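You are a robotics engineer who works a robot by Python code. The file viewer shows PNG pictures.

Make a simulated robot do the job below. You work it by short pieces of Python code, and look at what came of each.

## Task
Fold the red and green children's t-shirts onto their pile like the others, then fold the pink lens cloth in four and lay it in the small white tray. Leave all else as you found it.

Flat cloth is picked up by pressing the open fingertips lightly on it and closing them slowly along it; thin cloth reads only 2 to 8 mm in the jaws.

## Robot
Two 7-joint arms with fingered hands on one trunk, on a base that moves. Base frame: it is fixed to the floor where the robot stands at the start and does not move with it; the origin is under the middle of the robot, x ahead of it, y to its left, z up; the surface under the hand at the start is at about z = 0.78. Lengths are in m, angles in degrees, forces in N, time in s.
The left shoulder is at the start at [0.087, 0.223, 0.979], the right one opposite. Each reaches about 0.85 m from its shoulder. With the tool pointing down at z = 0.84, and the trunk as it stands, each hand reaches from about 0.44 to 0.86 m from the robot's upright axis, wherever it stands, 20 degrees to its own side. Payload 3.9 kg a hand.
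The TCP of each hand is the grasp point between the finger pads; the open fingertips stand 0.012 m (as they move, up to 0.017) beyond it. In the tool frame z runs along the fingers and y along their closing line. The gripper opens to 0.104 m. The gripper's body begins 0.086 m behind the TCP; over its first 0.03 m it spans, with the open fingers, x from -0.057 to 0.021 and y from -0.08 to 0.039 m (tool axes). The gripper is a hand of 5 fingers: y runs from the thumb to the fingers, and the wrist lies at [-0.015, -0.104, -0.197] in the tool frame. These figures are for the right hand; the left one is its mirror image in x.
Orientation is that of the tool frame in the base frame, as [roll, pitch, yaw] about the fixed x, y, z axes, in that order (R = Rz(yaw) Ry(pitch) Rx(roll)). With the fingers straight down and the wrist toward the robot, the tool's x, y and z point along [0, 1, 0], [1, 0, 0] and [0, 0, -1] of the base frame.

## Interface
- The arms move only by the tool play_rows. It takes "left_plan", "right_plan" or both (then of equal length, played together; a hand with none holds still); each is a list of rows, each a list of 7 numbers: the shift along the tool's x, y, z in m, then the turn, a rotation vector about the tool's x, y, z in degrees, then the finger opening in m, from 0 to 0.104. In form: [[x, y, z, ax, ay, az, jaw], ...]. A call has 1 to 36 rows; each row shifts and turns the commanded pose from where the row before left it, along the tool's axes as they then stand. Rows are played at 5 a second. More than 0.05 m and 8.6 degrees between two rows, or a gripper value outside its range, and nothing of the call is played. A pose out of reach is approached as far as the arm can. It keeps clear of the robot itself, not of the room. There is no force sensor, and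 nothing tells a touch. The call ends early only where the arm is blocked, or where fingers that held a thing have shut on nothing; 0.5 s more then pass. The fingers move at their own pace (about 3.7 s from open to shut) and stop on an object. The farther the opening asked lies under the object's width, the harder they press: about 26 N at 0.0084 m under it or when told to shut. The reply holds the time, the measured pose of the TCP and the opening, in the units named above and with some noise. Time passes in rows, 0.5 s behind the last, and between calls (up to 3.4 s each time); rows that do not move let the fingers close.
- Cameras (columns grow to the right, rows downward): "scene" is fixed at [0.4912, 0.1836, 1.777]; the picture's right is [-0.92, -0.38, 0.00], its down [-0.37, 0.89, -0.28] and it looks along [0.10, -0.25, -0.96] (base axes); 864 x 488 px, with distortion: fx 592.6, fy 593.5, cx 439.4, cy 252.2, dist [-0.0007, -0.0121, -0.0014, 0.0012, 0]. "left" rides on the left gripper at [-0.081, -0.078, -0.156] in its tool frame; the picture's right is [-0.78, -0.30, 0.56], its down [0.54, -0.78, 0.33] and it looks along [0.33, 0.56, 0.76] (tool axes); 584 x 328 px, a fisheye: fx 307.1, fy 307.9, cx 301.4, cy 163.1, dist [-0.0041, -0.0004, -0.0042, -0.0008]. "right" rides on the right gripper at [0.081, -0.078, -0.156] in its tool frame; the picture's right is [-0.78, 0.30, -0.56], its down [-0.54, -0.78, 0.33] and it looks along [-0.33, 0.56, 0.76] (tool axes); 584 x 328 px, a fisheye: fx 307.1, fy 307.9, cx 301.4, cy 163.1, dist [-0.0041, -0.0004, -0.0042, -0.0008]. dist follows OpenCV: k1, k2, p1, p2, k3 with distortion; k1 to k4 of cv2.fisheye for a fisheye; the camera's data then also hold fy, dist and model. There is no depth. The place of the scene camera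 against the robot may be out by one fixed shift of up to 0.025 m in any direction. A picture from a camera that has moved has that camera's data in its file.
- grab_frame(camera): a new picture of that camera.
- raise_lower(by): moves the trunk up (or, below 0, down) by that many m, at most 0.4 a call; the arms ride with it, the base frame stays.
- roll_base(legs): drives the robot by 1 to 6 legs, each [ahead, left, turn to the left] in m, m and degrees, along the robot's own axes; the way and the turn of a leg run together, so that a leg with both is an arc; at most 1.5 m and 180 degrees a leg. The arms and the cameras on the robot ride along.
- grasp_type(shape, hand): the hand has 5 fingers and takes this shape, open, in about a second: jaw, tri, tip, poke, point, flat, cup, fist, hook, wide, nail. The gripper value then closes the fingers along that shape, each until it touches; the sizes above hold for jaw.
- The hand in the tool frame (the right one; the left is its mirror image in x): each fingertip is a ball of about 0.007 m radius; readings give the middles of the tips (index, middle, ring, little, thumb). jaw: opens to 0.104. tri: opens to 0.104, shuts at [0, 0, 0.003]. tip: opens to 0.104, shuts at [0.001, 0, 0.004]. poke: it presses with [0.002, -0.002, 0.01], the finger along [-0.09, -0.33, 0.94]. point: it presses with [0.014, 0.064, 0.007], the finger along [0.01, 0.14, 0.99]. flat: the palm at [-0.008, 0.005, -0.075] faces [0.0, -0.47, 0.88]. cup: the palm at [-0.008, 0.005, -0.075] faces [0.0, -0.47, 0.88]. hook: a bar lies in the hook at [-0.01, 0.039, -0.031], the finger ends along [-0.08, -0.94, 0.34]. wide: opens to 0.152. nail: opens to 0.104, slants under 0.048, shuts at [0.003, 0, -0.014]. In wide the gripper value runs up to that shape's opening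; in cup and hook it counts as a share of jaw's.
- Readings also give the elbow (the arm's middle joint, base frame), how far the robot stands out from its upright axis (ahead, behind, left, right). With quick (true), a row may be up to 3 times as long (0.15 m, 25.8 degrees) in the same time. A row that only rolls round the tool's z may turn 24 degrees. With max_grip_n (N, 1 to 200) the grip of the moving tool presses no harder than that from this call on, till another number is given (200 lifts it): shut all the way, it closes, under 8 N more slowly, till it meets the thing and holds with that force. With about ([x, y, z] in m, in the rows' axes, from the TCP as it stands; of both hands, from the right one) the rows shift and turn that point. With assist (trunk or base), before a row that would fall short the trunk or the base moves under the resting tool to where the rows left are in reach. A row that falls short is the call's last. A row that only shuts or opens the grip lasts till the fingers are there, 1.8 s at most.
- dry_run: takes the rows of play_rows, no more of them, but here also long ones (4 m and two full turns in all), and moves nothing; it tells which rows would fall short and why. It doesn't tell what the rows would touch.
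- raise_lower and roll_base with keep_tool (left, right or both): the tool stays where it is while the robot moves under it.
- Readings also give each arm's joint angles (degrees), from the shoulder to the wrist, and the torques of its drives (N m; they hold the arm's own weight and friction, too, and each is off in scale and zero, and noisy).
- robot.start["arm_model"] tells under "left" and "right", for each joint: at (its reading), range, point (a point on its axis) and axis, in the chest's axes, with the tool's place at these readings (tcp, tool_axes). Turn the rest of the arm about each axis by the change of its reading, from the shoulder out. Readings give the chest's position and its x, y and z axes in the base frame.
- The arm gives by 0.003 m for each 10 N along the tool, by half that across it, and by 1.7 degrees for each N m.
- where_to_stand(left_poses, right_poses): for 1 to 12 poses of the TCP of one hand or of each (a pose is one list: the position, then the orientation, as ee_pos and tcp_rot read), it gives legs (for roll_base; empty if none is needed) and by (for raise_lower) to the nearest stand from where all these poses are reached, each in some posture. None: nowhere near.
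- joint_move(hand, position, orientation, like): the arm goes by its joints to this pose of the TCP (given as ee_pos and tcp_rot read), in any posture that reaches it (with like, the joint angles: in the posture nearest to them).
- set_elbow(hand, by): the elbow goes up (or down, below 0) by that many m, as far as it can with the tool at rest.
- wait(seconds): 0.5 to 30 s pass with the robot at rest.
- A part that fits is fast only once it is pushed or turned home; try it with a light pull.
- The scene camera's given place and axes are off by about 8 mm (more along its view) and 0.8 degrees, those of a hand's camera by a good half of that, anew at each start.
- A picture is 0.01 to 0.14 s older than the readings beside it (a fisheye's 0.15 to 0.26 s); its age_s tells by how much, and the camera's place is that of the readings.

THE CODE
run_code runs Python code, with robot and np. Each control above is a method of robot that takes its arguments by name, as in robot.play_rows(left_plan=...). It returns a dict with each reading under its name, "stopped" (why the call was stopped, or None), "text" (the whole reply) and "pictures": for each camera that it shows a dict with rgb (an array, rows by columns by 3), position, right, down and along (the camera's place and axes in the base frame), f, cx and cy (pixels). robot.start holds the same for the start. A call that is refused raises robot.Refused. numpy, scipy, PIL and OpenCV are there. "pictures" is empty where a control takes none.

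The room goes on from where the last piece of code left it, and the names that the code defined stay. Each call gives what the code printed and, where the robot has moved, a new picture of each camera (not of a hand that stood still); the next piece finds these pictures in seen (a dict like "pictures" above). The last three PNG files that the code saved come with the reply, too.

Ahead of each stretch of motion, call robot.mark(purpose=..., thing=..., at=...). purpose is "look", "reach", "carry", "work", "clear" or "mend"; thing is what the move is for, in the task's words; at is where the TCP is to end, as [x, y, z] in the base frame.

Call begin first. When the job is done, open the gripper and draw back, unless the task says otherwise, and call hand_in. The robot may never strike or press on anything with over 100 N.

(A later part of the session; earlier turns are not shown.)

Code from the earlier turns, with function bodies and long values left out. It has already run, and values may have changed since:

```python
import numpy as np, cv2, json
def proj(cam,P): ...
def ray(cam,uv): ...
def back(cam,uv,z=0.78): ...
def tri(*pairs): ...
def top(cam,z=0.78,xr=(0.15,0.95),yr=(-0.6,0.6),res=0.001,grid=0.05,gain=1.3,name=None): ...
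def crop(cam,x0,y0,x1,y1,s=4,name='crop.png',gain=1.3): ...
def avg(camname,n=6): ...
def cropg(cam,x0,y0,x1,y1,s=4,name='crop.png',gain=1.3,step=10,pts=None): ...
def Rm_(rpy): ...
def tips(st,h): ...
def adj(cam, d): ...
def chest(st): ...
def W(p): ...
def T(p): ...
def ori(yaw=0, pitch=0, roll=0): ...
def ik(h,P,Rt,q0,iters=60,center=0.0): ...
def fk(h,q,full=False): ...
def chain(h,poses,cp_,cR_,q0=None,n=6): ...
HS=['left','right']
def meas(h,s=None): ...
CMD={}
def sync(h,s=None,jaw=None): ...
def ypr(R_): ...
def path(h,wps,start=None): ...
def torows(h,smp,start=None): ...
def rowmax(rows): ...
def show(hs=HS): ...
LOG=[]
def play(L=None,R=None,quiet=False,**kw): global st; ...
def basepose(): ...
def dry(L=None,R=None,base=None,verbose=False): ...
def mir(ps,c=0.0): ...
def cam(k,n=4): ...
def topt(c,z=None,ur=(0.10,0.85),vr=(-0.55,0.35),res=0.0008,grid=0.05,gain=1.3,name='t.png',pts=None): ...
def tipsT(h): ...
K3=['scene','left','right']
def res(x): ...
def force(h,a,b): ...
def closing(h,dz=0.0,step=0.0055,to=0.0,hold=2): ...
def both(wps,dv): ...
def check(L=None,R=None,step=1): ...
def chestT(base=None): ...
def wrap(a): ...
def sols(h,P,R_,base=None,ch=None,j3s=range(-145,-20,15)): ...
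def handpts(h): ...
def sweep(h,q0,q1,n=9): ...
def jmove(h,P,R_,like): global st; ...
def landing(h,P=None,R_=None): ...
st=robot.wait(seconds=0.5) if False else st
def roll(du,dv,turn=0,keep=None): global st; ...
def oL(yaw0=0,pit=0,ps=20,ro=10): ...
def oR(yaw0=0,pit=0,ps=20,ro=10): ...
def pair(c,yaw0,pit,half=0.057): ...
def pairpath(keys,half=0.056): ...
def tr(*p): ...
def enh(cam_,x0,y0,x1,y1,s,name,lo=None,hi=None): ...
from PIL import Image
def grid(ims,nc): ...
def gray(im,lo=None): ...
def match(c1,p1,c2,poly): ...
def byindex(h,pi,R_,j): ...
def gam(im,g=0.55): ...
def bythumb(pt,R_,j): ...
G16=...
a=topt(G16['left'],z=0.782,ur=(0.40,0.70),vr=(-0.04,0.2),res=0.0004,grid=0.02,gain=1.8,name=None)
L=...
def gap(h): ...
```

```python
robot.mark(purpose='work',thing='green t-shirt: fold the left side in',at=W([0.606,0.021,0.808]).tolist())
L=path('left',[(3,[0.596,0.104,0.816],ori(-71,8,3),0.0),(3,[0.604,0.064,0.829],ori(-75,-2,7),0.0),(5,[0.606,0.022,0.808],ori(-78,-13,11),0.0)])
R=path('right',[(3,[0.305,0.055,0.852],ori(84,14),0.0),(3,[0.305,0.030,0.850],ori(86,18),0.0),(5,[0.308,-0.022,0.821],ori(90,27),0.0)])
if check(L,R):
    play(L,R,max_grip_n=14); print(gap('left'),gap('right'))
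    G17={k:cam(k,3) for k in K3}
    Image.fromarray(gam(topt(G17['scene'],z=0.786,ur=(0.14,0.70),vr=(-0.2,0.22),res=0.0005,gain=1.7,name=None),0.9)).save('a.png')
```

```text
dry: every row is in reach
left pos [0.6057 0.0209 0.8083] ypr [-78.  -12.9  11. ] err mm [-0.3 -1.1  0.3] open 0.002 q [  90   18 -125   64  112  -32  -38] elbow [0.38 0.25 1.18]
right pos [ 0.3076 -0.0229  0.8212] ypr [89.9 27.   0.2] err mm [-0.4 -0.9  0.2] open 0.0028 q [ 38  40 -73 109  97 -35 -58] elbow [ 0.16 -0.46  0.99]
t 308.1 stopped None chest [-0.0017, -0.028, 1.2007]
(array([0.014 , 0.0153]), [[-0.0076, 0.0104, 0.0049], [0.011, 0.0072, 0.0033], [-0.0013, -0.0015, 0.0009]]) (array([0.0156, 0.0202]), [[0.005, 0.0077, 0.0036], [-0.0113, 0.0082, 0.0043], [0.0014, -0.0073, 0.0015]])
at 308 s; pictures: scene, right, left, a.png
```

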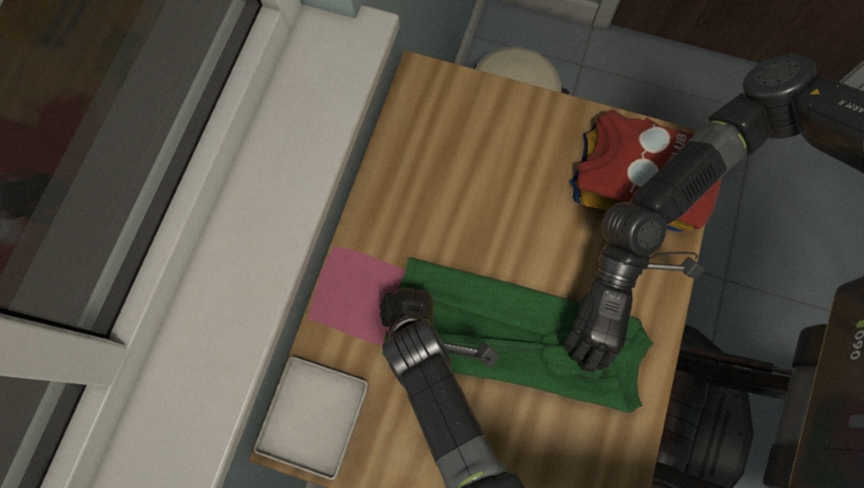

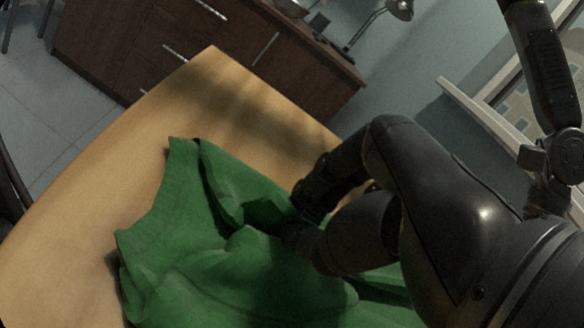

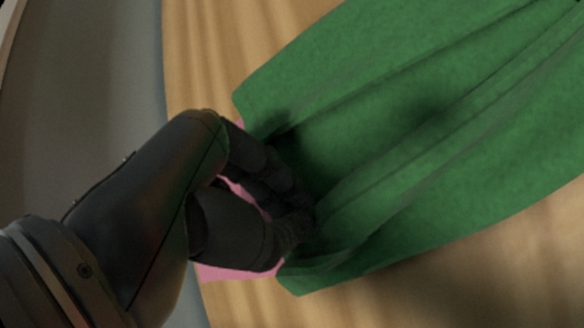

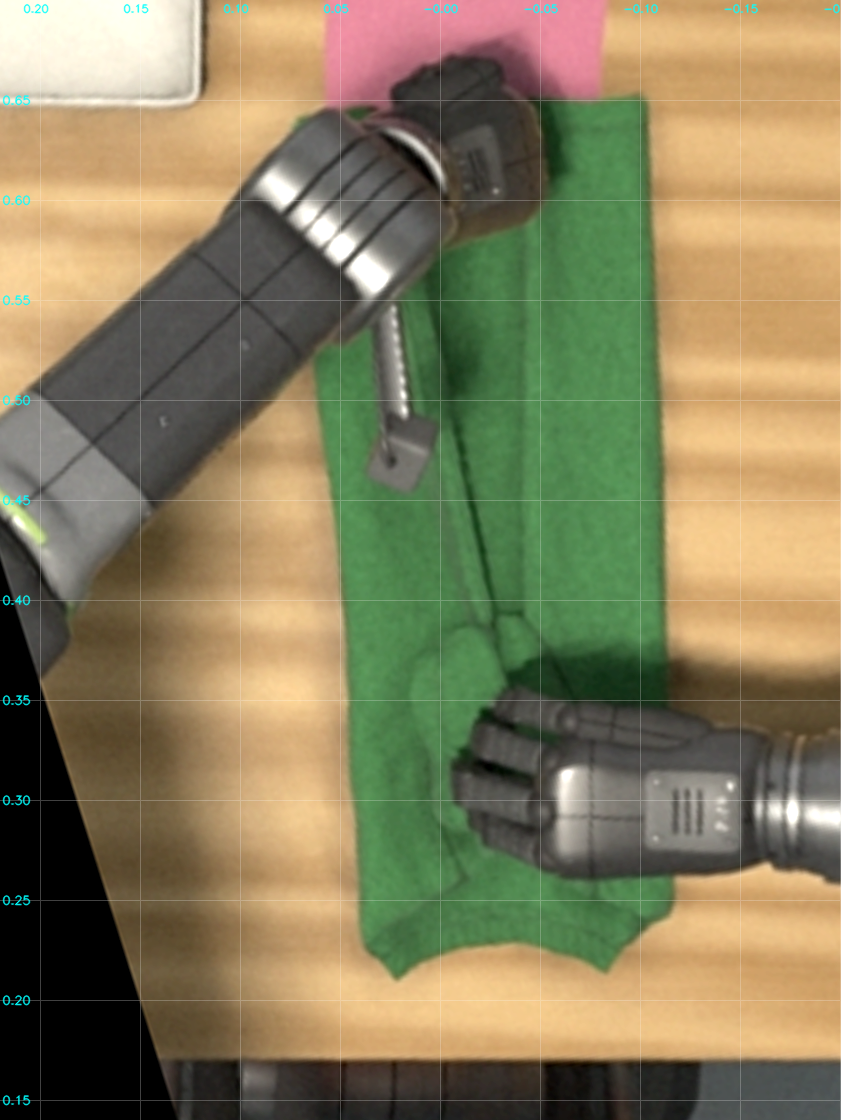

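```python
Image.fromarray(gam(cropg(G17['left'],200,110,470,320,s=4,name=None,gain=2.0),0.7)).save('a.png')
Image.fromarray(gam(cropg(G17['right'],100,120,420,328,s=4,name=None,gain=2.0),0.7)).save('b.png')
```

```text
at 308 s; pictures: a.png, b.png
```

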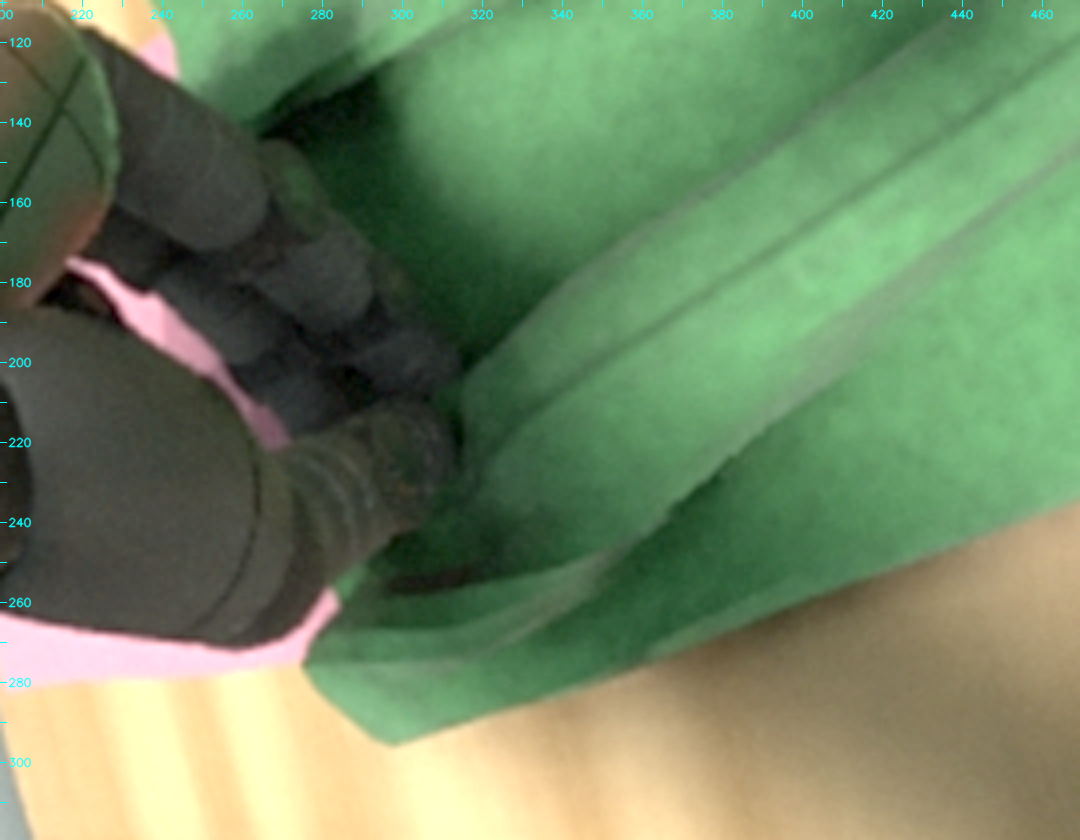

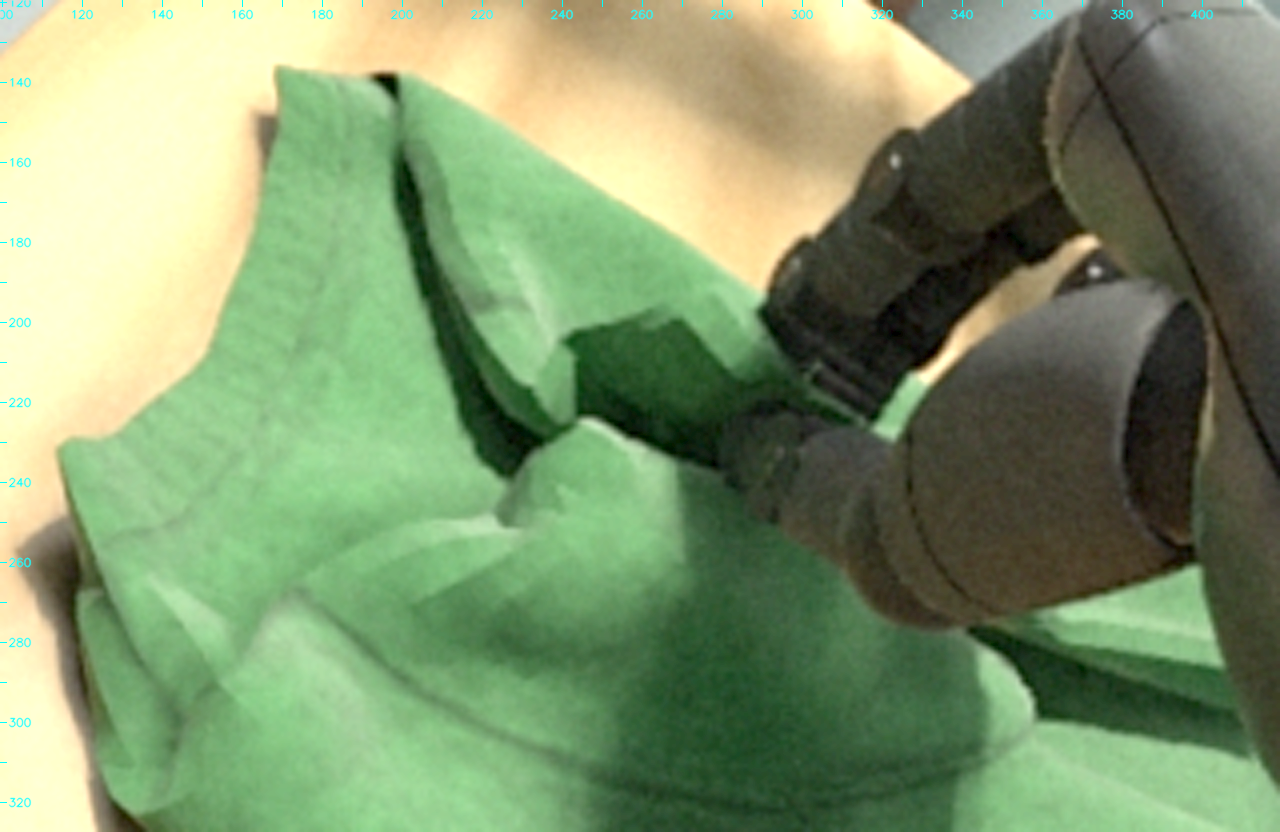

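```python
robot.mark(purpose='clear',thing='green t-shirt left side',at=W([0.60,-0.03,0.86]).tolist())
L=path('left',[(2,[0.607,0.014,0.808],ori(-78,-12,10),0.0),(4,[0.609,0.028,0.813],ori(-78,-8,7),0.036),(2,[0.612,0.032,0.807],ori(-78,0,5),0.044),(6,[0.612,-0.035,0.806],ori(-76,3,5),0.044),(5,[0.585,-0.02,0.865],ori(-62,3,0),0.044)])
R=path('right',[(2,[0.308,-0.018,0.821],ori(90,25),0.0),(4,[0.306,-0.014,0.826],ori(90,14),0.034),(2,[0.304,-0.022,0.824],ori(90,6),0.04),(6,[0.302,-0.072,0.823],ori(90,0),0.04),(5,[0.262,-0.075,0.865],ori(88,0),0.04)])
if check(L,R):
    play(L,R,max_grip_n=14)
    G18={k:cam(k,4) for k in K3}
    Image.fromarray(gam(topt(G18['scene'],z=0.788,ur=(0.14,0.70),vr=(-0.2,0.22),res=0.0005,gain=1.7,name=None),0.9)).save('a.png')
```

```text
dry: every row is in reach
left pos [ 0.5849 -0.0208  0.8646] ypr [-62.    2.9   0.1] err mm [-0.1 -0.8 -0.4] open 0.043 q [  95   24 -124   76  120  -20  -23] elbow [0.37 0.28 1.21]
right pos [ 0.2618 -0.0749  0.8646] ypr [87.9  0.3 -0.1] err mm [-0.2  0.1 -0.4] open 0.0378 q [ 54  42 -81 131  64 -58  -9] elbow [ 0.2  -0.48  1.05]
t 312.5 stopped None chest [-0.0016, -0.0277, 1.2003]
at 313 s; pictures: scene, right, left, a.png
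```

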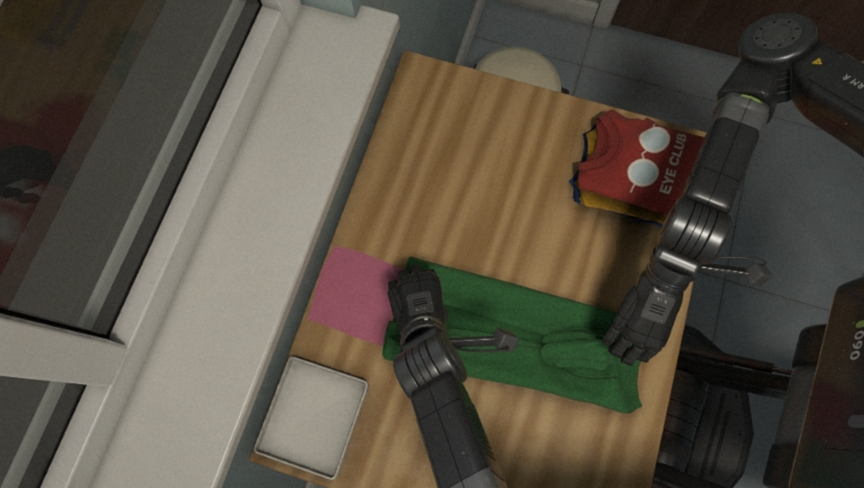

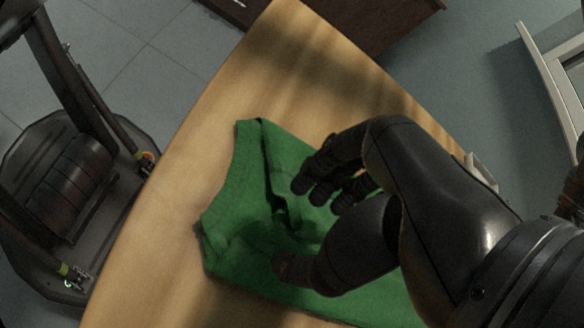

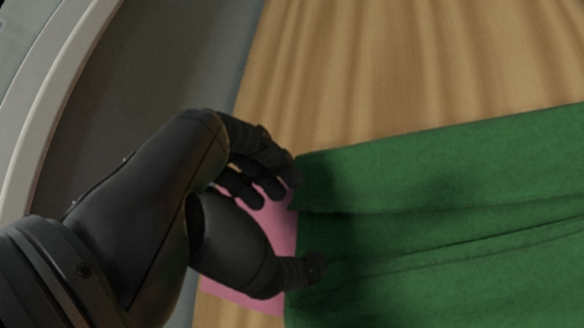

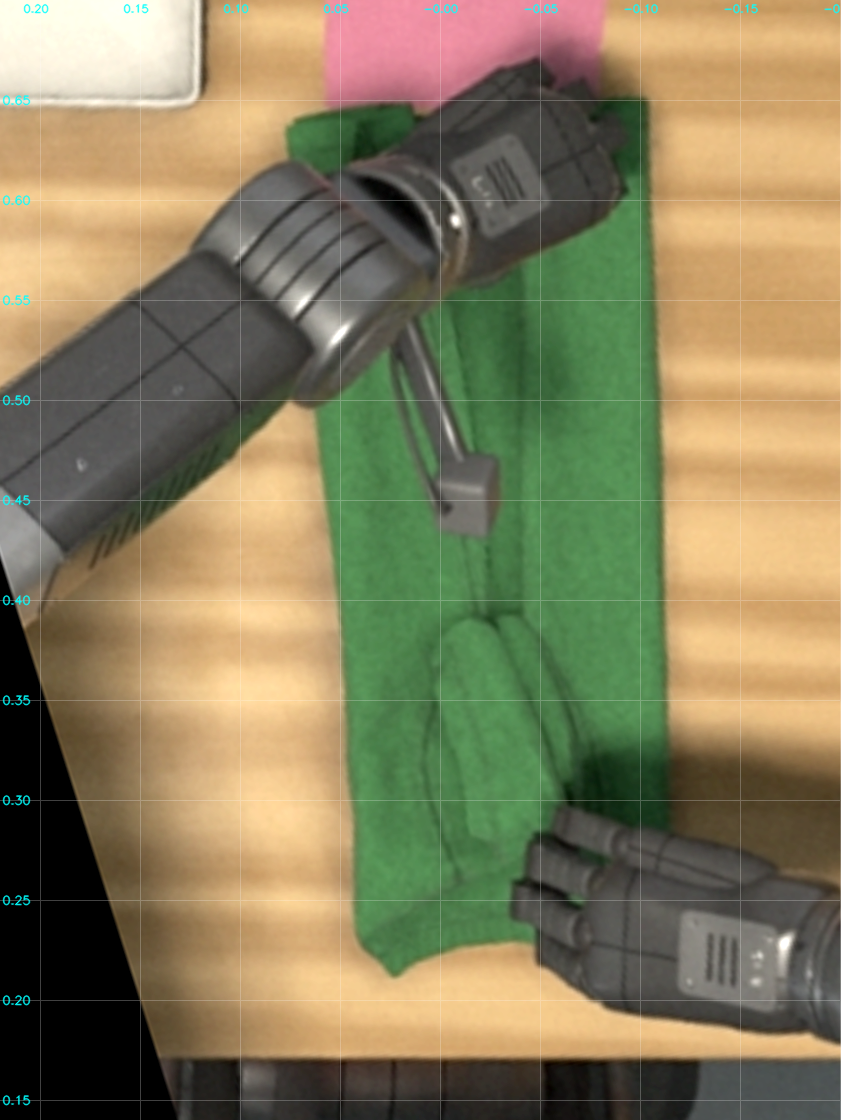

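```python
robot.mark(purpose='work',thing='green t-shirt: slide it clear of the pink cloth',at=W([0.208,-0.037,0.791]).tolist())
Ra=ori(90,3,-14)
R=path('right',[(4,[0.244,-0.038,0.812],Ra,0.04),(2,[0.244,-0.037,0.7912],Ra,0.04),(1,None,None,None),(5,[0.208,-0.037,0.7912],Ra,0.04),(1,None,None,None),(3,[0.212,-0.037,0.835],ori(88,3,-10),0.04),(6,[0.30,-0.03,0.885],ori(66,2,0),0.044)])
L=path('left',[(22,[0.585,0.125,0.875],ori(-30,0,-8),0.044)])
if check(L,R):
    play(L,R)
    G19={k:cam(k,4) for k in ('scene',)}
    Image.fromarray(gam(topt(G19['scene'],z=0.788,ur=(0.14,0.70),vr=(-0.2,0.22),res=0.0005,gain=1.7,name=None),0.9)).save('a.png')
```

```text
dry: every row is in reach
left pos [0.5853 0.1248 0.8755] ypr [-29.9  -0.   -8. ] err mm [ 0.3 -0.2  0.5] open 0.043 q [  98   45 -124   88   88  -23   25] elbow [0.32 0.39 1.22]
right pos [ 0.2999 -0.0294  0.8853] ypr [66.2  2.   0. ] err mm [-0.1  0.6  0.3] open 0.0424 q [ 47  32 -72 130  45 -69  17] elbow [ 0.21 -0.43  1.  ]
t 317.5 stopped None chest [-0.002, -0.0267, 1.1998]
at 318 s; pictures: scene, right, left, a.png
```

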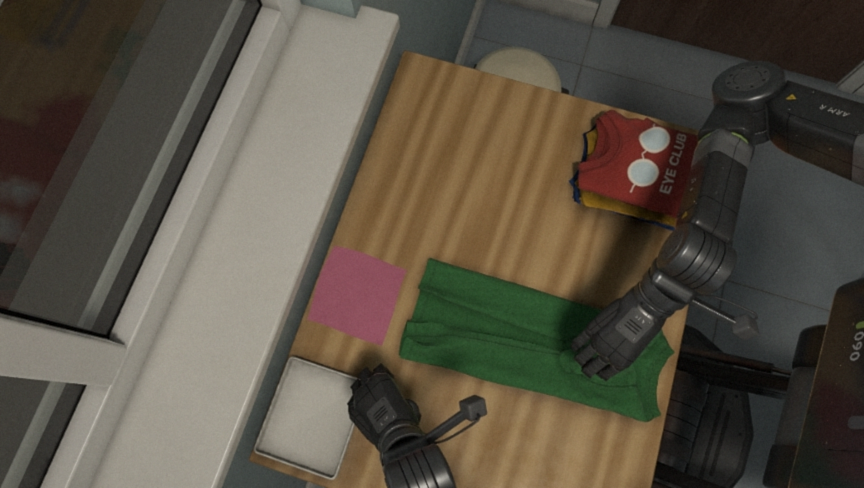

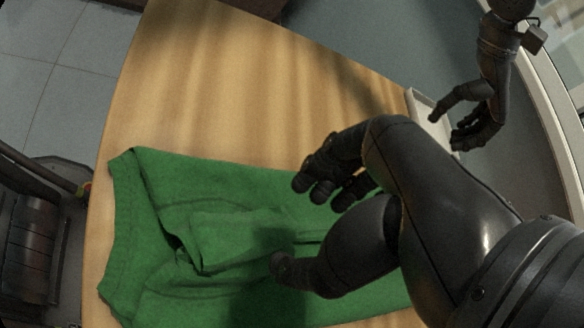

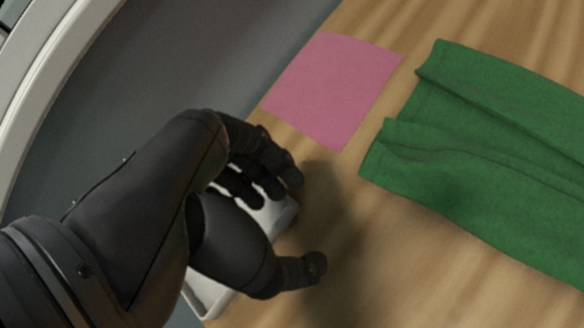

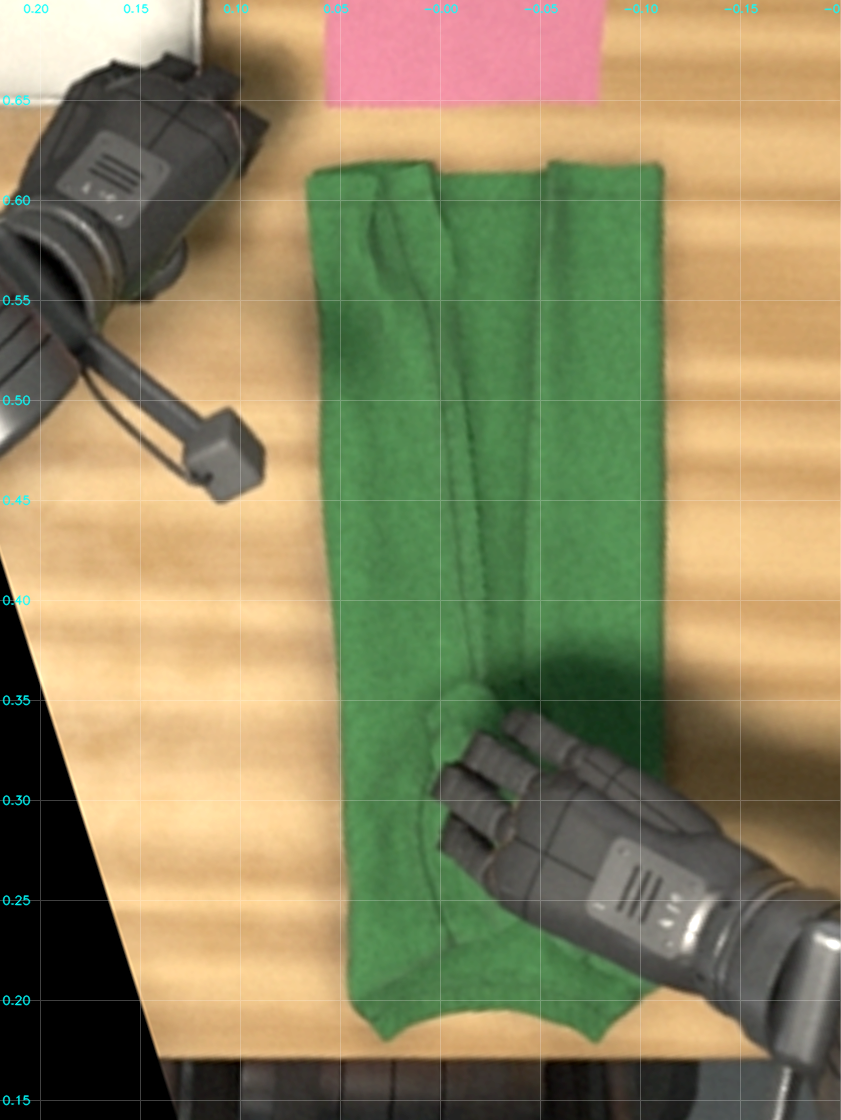

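```python
b=(-0.07,-0.157,-5)
def drypair(keys,half,base):
    Lp=[];Rp=[]
    for c,y,p in keys:
        a,bb=pair(c,y,p,half); Lp.append(a); Rp.append(bb)
    return dry(Lp,Rp,base=base)
r=drypair([([0.598,-0.0225,0.85],0,0),([0.600,-0.0225,0.79],0,-2),([0.55,-0.023,0.89],0,0),([0.42,-0.025,0.95],0,8),([0.31,-0.028,0.90],0,15),([0.255,-0.03,0.825],0,20),([0.20,-0.03,0.825],0,5),([0.39,-0.03,0.7925],0,-6),([0.39,-0.1,1.01],0,10),([0.46,-0.371,1.03],0,33),([0.375,-0.37,0.965],0,33),([0.275,-0.37,0.895],0,33),([0.232,-0.368,0.868],0,33)],0.058,b)
print(r['text'][:1500])
```

```text
(-0.07, -0.157, -5) | right hand would fall short: row 1, 2, 3 (row 1: the arm is stretched; short by 0.022 m and 3.0 degrees; another posture of the arm reaches the last pose; with assist the robot looks for a place from which the rows are in reach)
right hand would fall short: row 1, 2, 3 (row 1: the arm is stretched; short by 0.022 m and 3.0 degrees; another posture of the arm reaches the last pose; with assist the robot looks for a place from which the rows are in reach)
left fingertips at the last pose, as now bent (base frame): [[0.363, -0.163, 0.881], [0.367, -0.147, 0.878], [0.371, -0.13, 0.879], [0.369, -0.113, 0.887], [0.315, -0.15, 0.85]]
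right fingertips at the last pose, as now bent (base frame): [[0.371, -0.254, 0.88], [0.378, -0.269, 0.877], [0.385, -0.285, 0.878], [0.387, -0.303, 0.886], [0.326, -0.275, 0.849]]
at 318 s; pictures: scene
```

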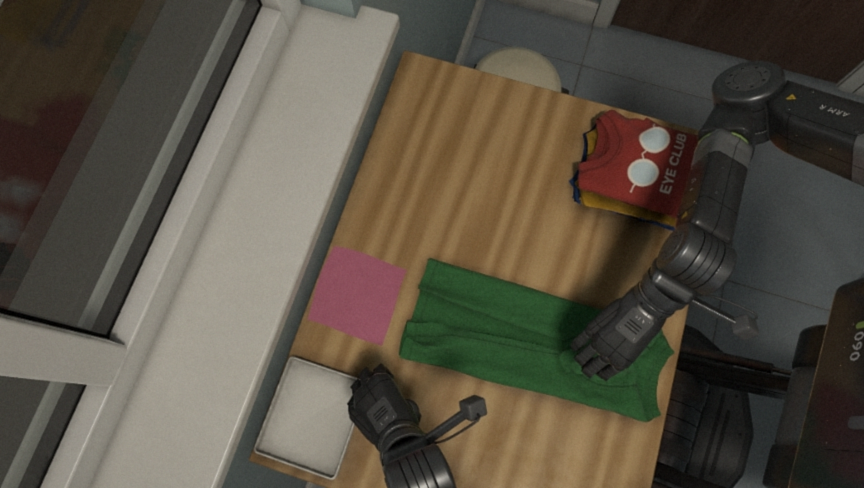

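```python
keys=[([0.598,-0.0225,0.85],0,0),([0.600,-0.0225,0.79],0,-2),([0.55,-0.023,0.89],0,0),([0.42,-0.025,0.95],0,8),([0.31,-0.028,0.90],0,15),([0.255,-0.03,0.825],0,20),([0.20,-0.03,0.825],0,5),([0.39,-0.03,0.7925],0,-6),([0.39,-0.1,1.01],0,10),([0.46,-0.371,1.03],0,33),([0.375,-0.37,0.965],0,33),([0.275,-0.37,0.895],0,33),([0.232,-0.368,0.868],0,33)]
for b in [(-0.03,-0.14,-5),(-0.04,-0.12,-5),(-0.025,-0.157,-5),(-0.045,-0.09,-5)]:
    r=drypair(keys,0.058,b)
```

```text
(-0.03, -0.14, -5) | left hand would fall short: row 5, 7 (row 5: joint 4 at its end (1 is at the shoulder); short by 0.007 m and 0.0 degrees; another posture of the arm reaches the last pose; with assist the robot looks for a place from which the row || right hand would fall short: row 2 (row 2: joint 2 at its end (1 is at the shoulder); short by 0.005 m and 0.0 degrees; another posture of the arm reaches the last pose; with assist the robot looks for a place from which the rows 
(-0.04, -0.12, -5) | left hand would fall short: row 7 (row 7: joint 4 at its end (1 is at the shoulder); short by 0.02 m and 5.0 degrees; another posture of the arm reaches the last pose; with assist the robot looks for a place from which the rows ar || right hand would fall short: row 2 (row 2: joint 4 at its end (1 is at the shoulder); short by 0.011 m and 0.0 degrees; another posture of the arm reaches the last pose; with assist the robot looks for a place from which the rows 
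(-0.025, -0.157, -5) | left hand would fall short: row 5, 7 (row 5: joint 4 at its end (1 is at the shoulder); short by 0.007 m and 0.0 degrees; another posture of the arm reaches the last pose; with assist the robot looks for a place from which the row || right hand would fall short: row 2 (row 2: joint 2 at its end (1 is at the shoulder); short by 0.009 m and 0.0 degrees; another posture of the arm reaches the last pose; with assist the robot looks for a place from which the rows 
(-0.045, -0.09, -5) | left hand would fall short: row 7 (row 7: joint 4 at its end (1 is at the shoulder); short by 0.018 m and 5.0 degrees; another posture of the arm reaches the last pose; with assist the robot looks for a place from which the rows a || right hand would fall short: row 2 (row 2: the arm is stretched; short by 0.004 m and 0.0 degrees; another posture of the arm reaches the last pose; with assist the robot looks for a place from which the rows are in reach)
at 318 s; pictures: scene
```

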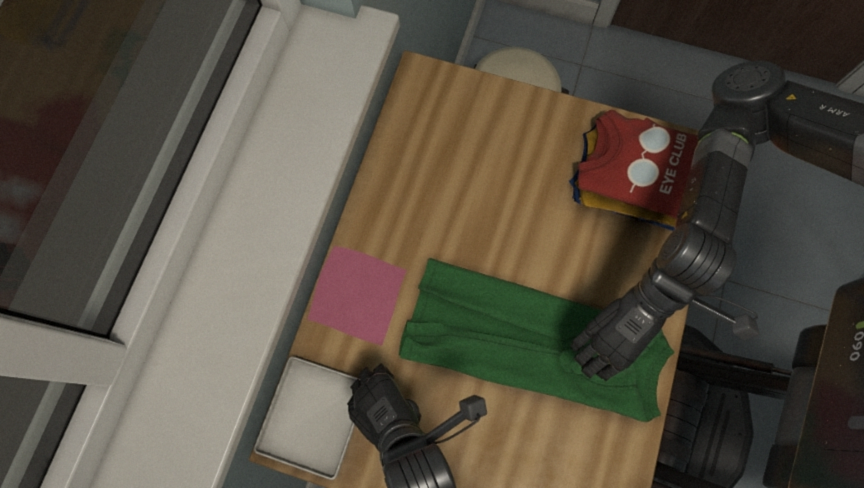

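```python
robot.mark(purpose='reach',thing='green t-shirt hem corners',at=W([0.601,-0.0825,0.79]).tolist())
a,bb=pair([0.601,-0.0225,0.835],0,-2,0.060)
L=path('left',[(12,a[0],a[1],0.044)])
R=path('right',[(6,[0.46,-0.085,0.88],ori(44,0,5),0.044),(6,bb[0],bb[1],0.044)])
sv={h:list(CMD[h]) for h in HS}
CMD['left'],CMD['right']=L[-1],R[-1]
L2,R2=pairpath([(2,[0.601,-0.0225,0.803],0,-2,0.044),(2,[0.601,-0.0225,0.7895],0,-2,0.044),(8,[0.595,-0.0225,0.7895],0,-3,0.0),(2,[0.595,-0.0225,0.7895],0,-3,0.0)],0.060)
CMD.update(sv)
if check(L+L2,R+R2):
    play(L+L2,R+R2,max_grip_n=16); print(gap('left'),gap('right'))
    cl,cr=cam('left',3),cam('right',3)
    Image.fromarray(gam(np.hstack([cropg(cl,200,110,400,310,s=4,name=None,gain=2.0),cropg(cr,190,110,390,310,s=4,name=None,gain=2.0)]),0.7)).save('a.png')
```

```text
dry: every row is in reach
left pos [0.597  0.0365 0.7931] ypr [-20.1  -2.4 -10. ] err mm [ 2.  -1.   3.6] open 0.0101 q [  85   28 -121   76   64  -24   59] elbow [0.36 0.31 1.16]
right pos [ 0.5971 -0.0813  0.7938] ypr [20.3 -2.4 10. ] err mm [2.1 1.2 4.3] open 0.0091 q [ 54  13 -62  64  48 -52  21] elbow [ 0.27 -0.33  1.01]
t 323.2 stopped None chest [-0.0018, -0.027, 1.2003]
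(array([0.016 , 0.0182]), [[-0.0054, 0.0124, 0.0037], [0.0105, 0.0107, 0.0032], [-0.0015, -0.0024, -0.0008]]) (array([0.0148, 0.0175]), [[0.0061, 0.0103, 0.0045], [-0.0105, 0.0097, 0.0024], [0.0014, -0.0028, -0.0004]])
at 323 s; pictures: scene, right, left, a.png
```

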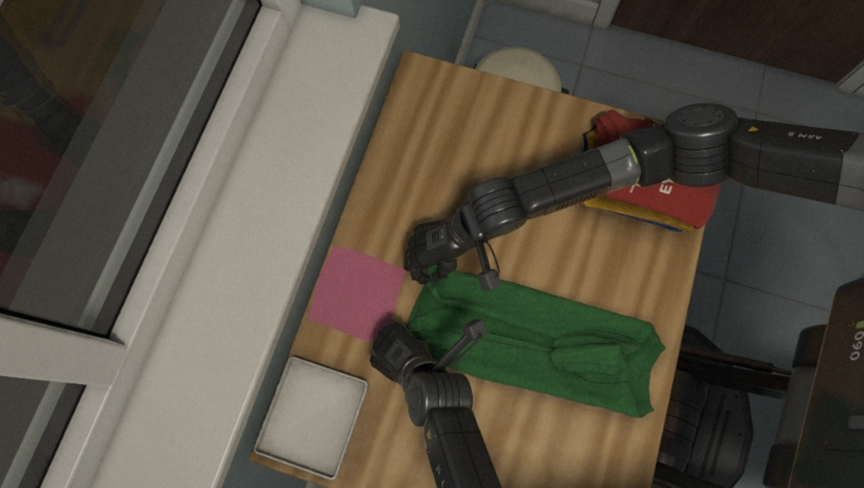

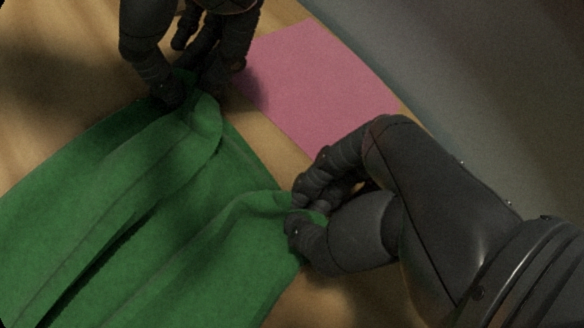

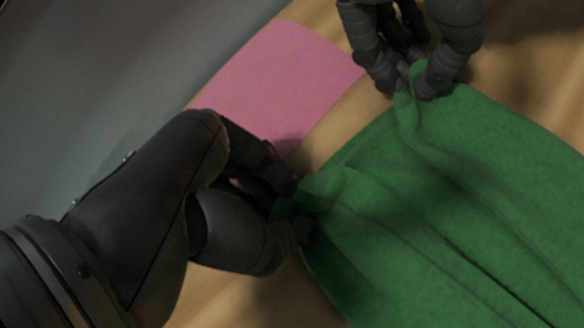

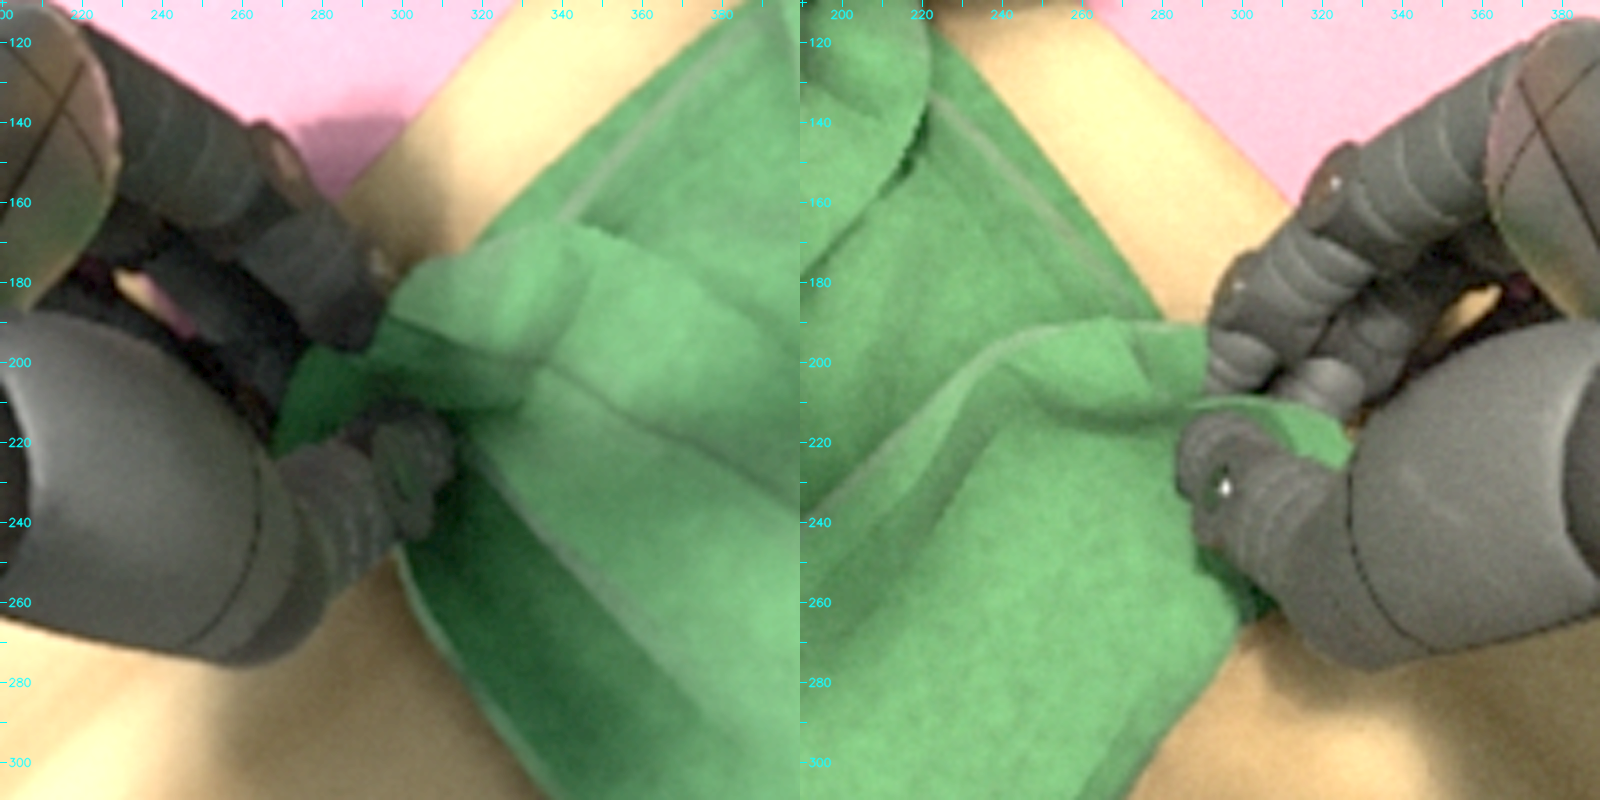

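```python
robot.mark(purpose='work',thing='green t-shirt: fold the hem to the collar',at=W([0.265,-0.089,0.828]).tolist())
L,R=pairpath([(4,[0.572,-0.023,0.825],0,-3,0.0),(7,[0.485,-0.025,0.905],0,0,0.0)],0.061)
if check(L,R):
    play(L,R,max_grip_n=16); print(gap('left'),gap('right'))
```

```text
dry: every row is in reach
left pos [0.4846 0.0359 0.9054] ypr [-20.1  -0.  -10.2] err mm [-0.4 -0.1  0.4] open 0.0076 q [  96   44 -116  116   46  -45   81] elbow [0.32 0.39 1.21]
right pos [ 0.4852 -0.0865  0.9042] ypr [20.1 -0.2  9.9] err mm [ 0.2 -0.5 -0.8] open 0.004 q [ 52  28 -60 106  42 -72  43] elbow [ 0.24 -0.41  1.02]
t 325.9 stopped None chest [-0.0018, -0.0269, 1.2002]
(array([0.0158, 0.0176]), [[-0.006, 0.0109, 0.0043], [0.0106, 0.0095, 0.0033], [-0.0008, -0.0036, 0.0007]]) (array([0.0166, 0.0175]), [[0.0066, 0.0092, 0.0043], [-0.0111, 0.0081, 0.0036], [-0.0003, -0.0054, 0.0006]])
at 326 s; pictures: scene, right, left
```

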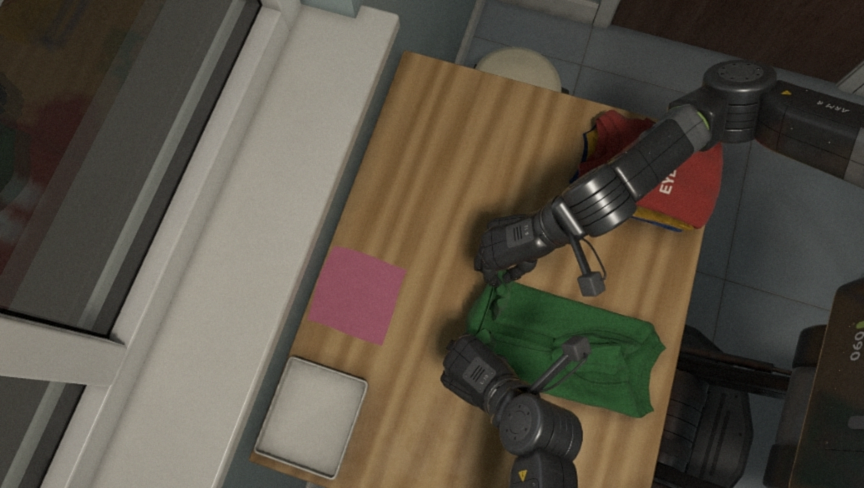

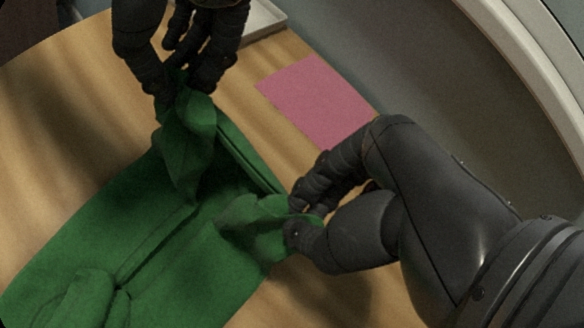

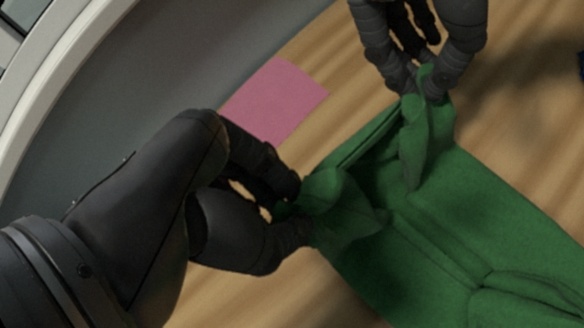

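```python
roll(-0.095,0.0)
for h in HS: CMD[h][2]=0.0
L,R=pairpath([(4,[0.325,-0.028,0.882],0,8,0.0),(5,[0.260,-0.029,0.828],0,18,0.0)],0.061)
if not st['stopped'] and check(L,R):
    play(L,R,max_grip_n=16); print(gap('left'),gap('right'))
    G20={k:cam(k,3) for k in K3}
    Image.fromarray(gam(topt(G20['scene'],z=0.795,ur=(0.12,0.52),vr=(-0.22,0.16),res=0.0004,gain=1.7,name=None),0.9)).save('a.png')
```

```text
base [-0.078 -0.032  0.   ] -5.0 None
dry: every row is in reach
left pos [0.2588 0.0322 0.8283] ypr [-20.2  17.9 -10.1] err mm [-1.2  0.2  0.3] open 0.0076 q [  64   48 -118  134  -18  -70  110] elbow [0.18 0.4  1.09]
right pos [ 0.2601 -0.0901  0.8285] ypr [20.  18.1 10. ] err mm [ 0.1 -0.1  0.5] open 0.004 q [ 20  40 -64 129  -5 -56  62] elbow [-0.   -0.46  0.96]
t 330.9 stopped None chest [-0.0982, -0.0353, 1.2005]
(array([0.0158, 0.0176]), [[-0.006, 0.0109, 0.0043], [0.0106, 0.0095, 0.0033], [-0.0008, -0.0036, 0.0007]]) (array([0.0166, 0.0175]), [[0.0066, 0.0092, 0.0043], [-0.0111, 0.0081, 0.0036], [-0.0003, -0.0054, 0.0006]])
at 331 s; pictures: scene, right, left, a.png
```

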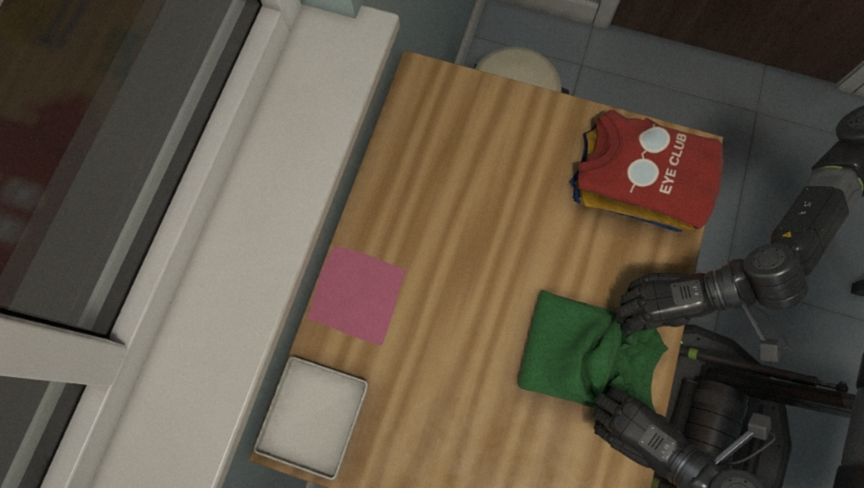

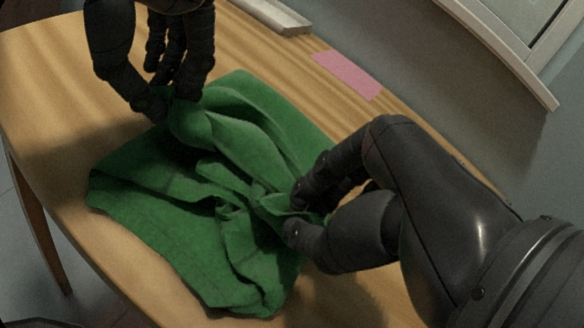

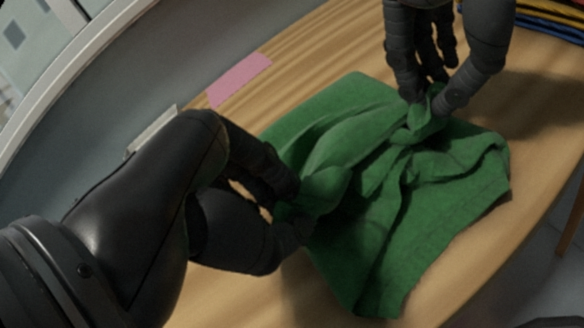

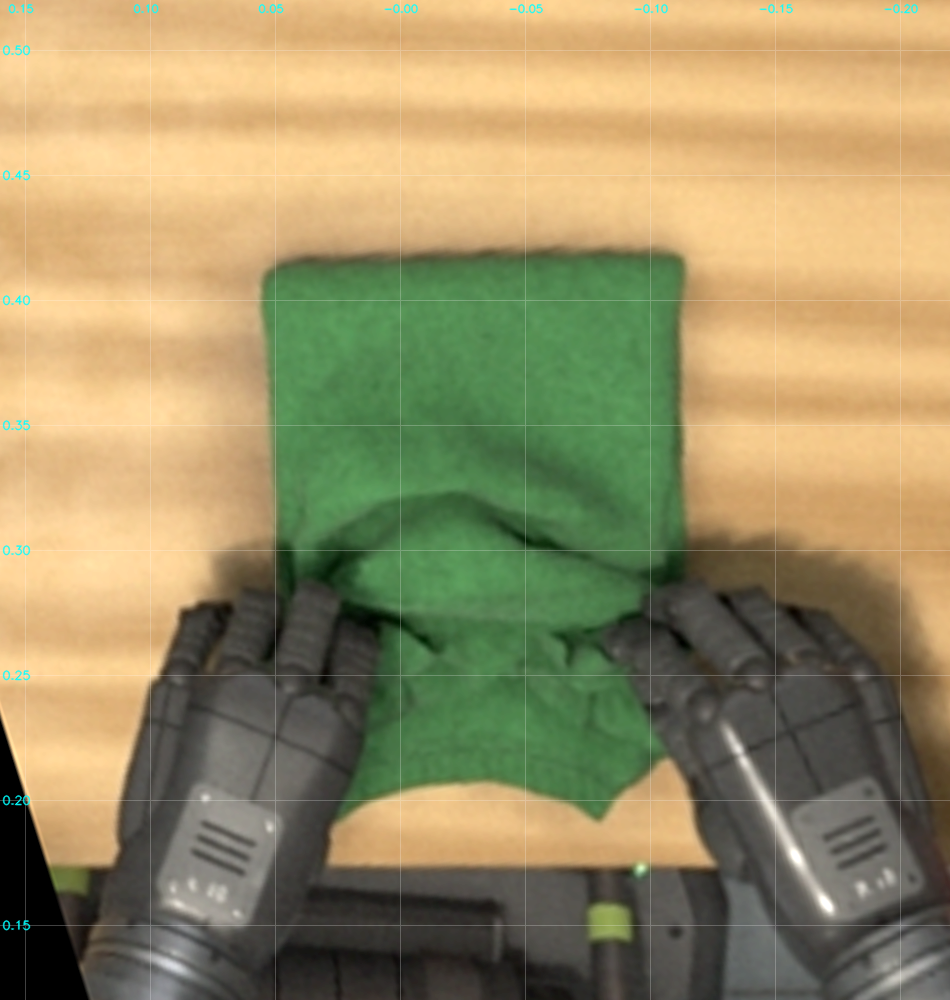

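```python
robot.mark(purpose='clear',thing='green t-shirt hem',at=W([0.215,-0.095,0.82]).tolist())
L,R=pairpath([(3,[0.250,-0.029,0.823],0,16,0.0),(3,[0.243,-0.029,0.821],0,11,0.02),(5,[0.198,-0.029,0.817],0,-3,0.034),(3,[0.205,-0.029,0.865],0,-8,0.04),(7,[0.36,-0.03,0.885],0,-6,0.048)],0.067)
if check(L,R):
    play(L,R,max_grip_n=16)
    G21={k:cam(k,4) for k in K3}
    Image.fromarray(gam(topt(G21['scene'],z=0.795,ur=(0.12,0.52),vr=(-0.22,0.16),res=0.0004,gain=1.7,name=None),0.9)).save('a.png')
```

```text
dry: every row is in reach
left pos [0.3604 0.0369 0.8852] ypr [-20.2  -6.   -9.9] err mm [ 0.4 -0.1  0.2] open 0.0482 q [  93   44 -114  117   51  -48   77] elbow [0.22 0.38 1.2 ]
right pos [ 0.3597 -0.0972  0.8848] ypr [19.8 -6.1  9.8] err mm [-0.3 -0.2 -0.2] open 0.047 q [ 48  28 -57 108  44 -78  41] elbow [ 0.13 -0.41  1.01]
t 336.0 stopped None chest [-0.0962, -0.0351, 1.1987]
at 336 s; pictures: scene, right, left, a.png
```

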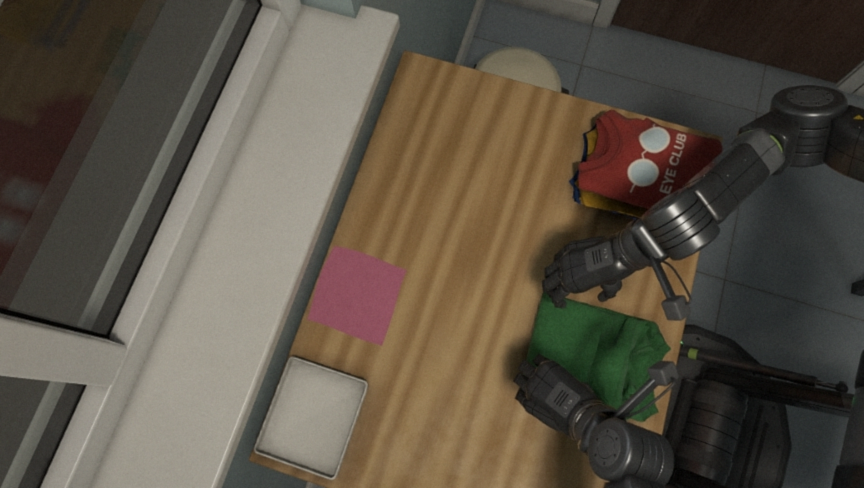

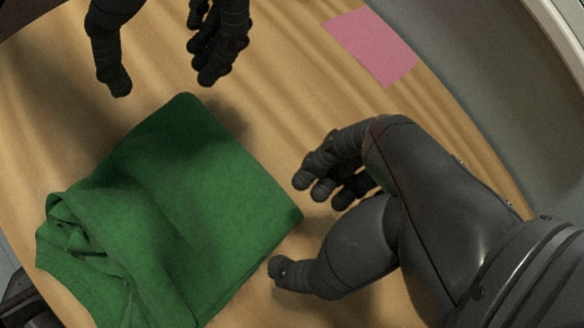

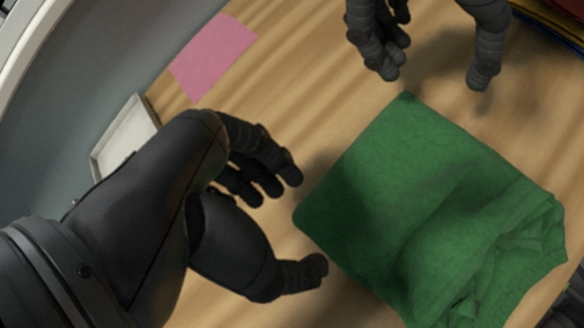

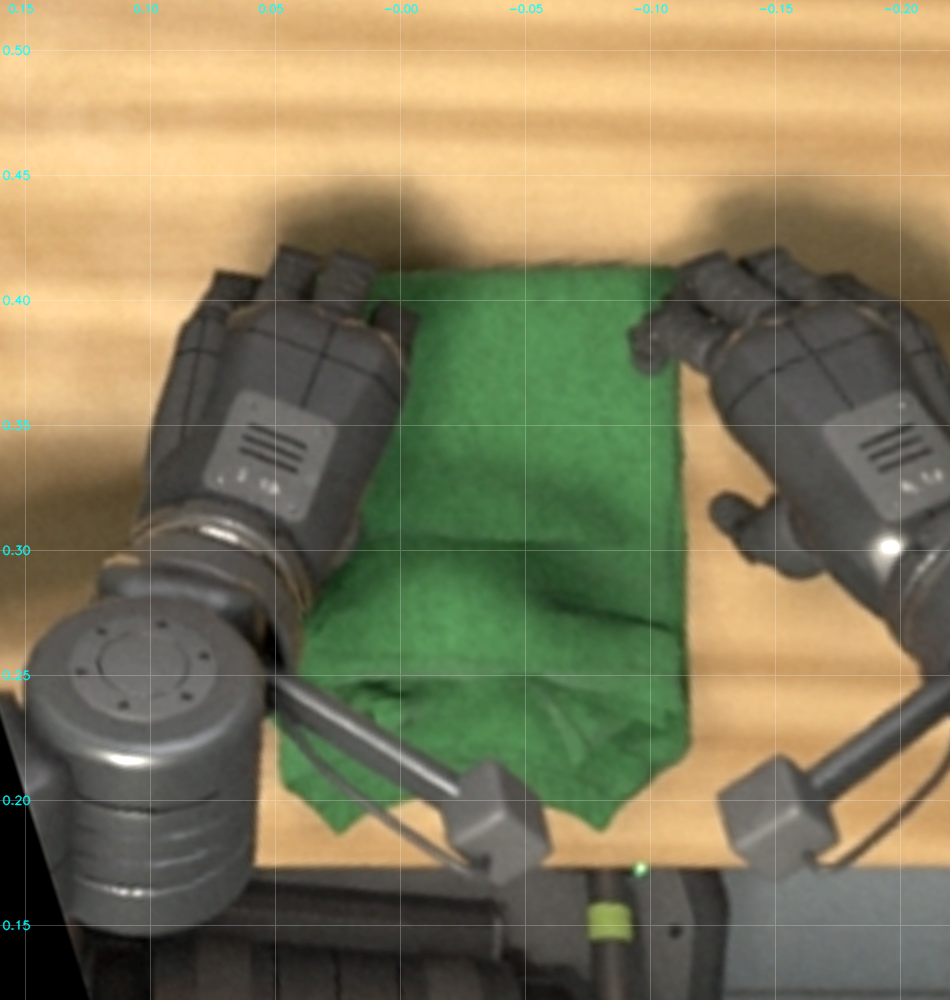

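```python
Image.fromarray(gam(cropg(G21['right'],20,80,320,328,s=4,name=None,gain=2.0),0.75)).save('a.png')
Image.fromarray(gam(cropg(G21['left'],280,80,584,328,s=4,name=None,gain=2.0),0.75)).save('b.png')
tr((G21['right'],(303,216)),(G21['left'],(407,91)))
tr((G21['right'],(187,92)),(G21['left'],(293,217)))
Image.fromarray(gam(topt(G19['scene'],z=0.835,ur=(0.12,0.48),vr=(-0.54,-0.2),res=0.0004,gain=1.5,name=None),0.9)).save('c.png')
```

```text
[ 0.3991 -0.1063  0.8089] [[-0.8, 0.8], [-0.9, -0.8]]
[0.3909 0.0475 0.8249] [[-0.4, 0.4], [-0.5, -0.4]]
at 336 s; pictures: a.png, b.png, c.png
```

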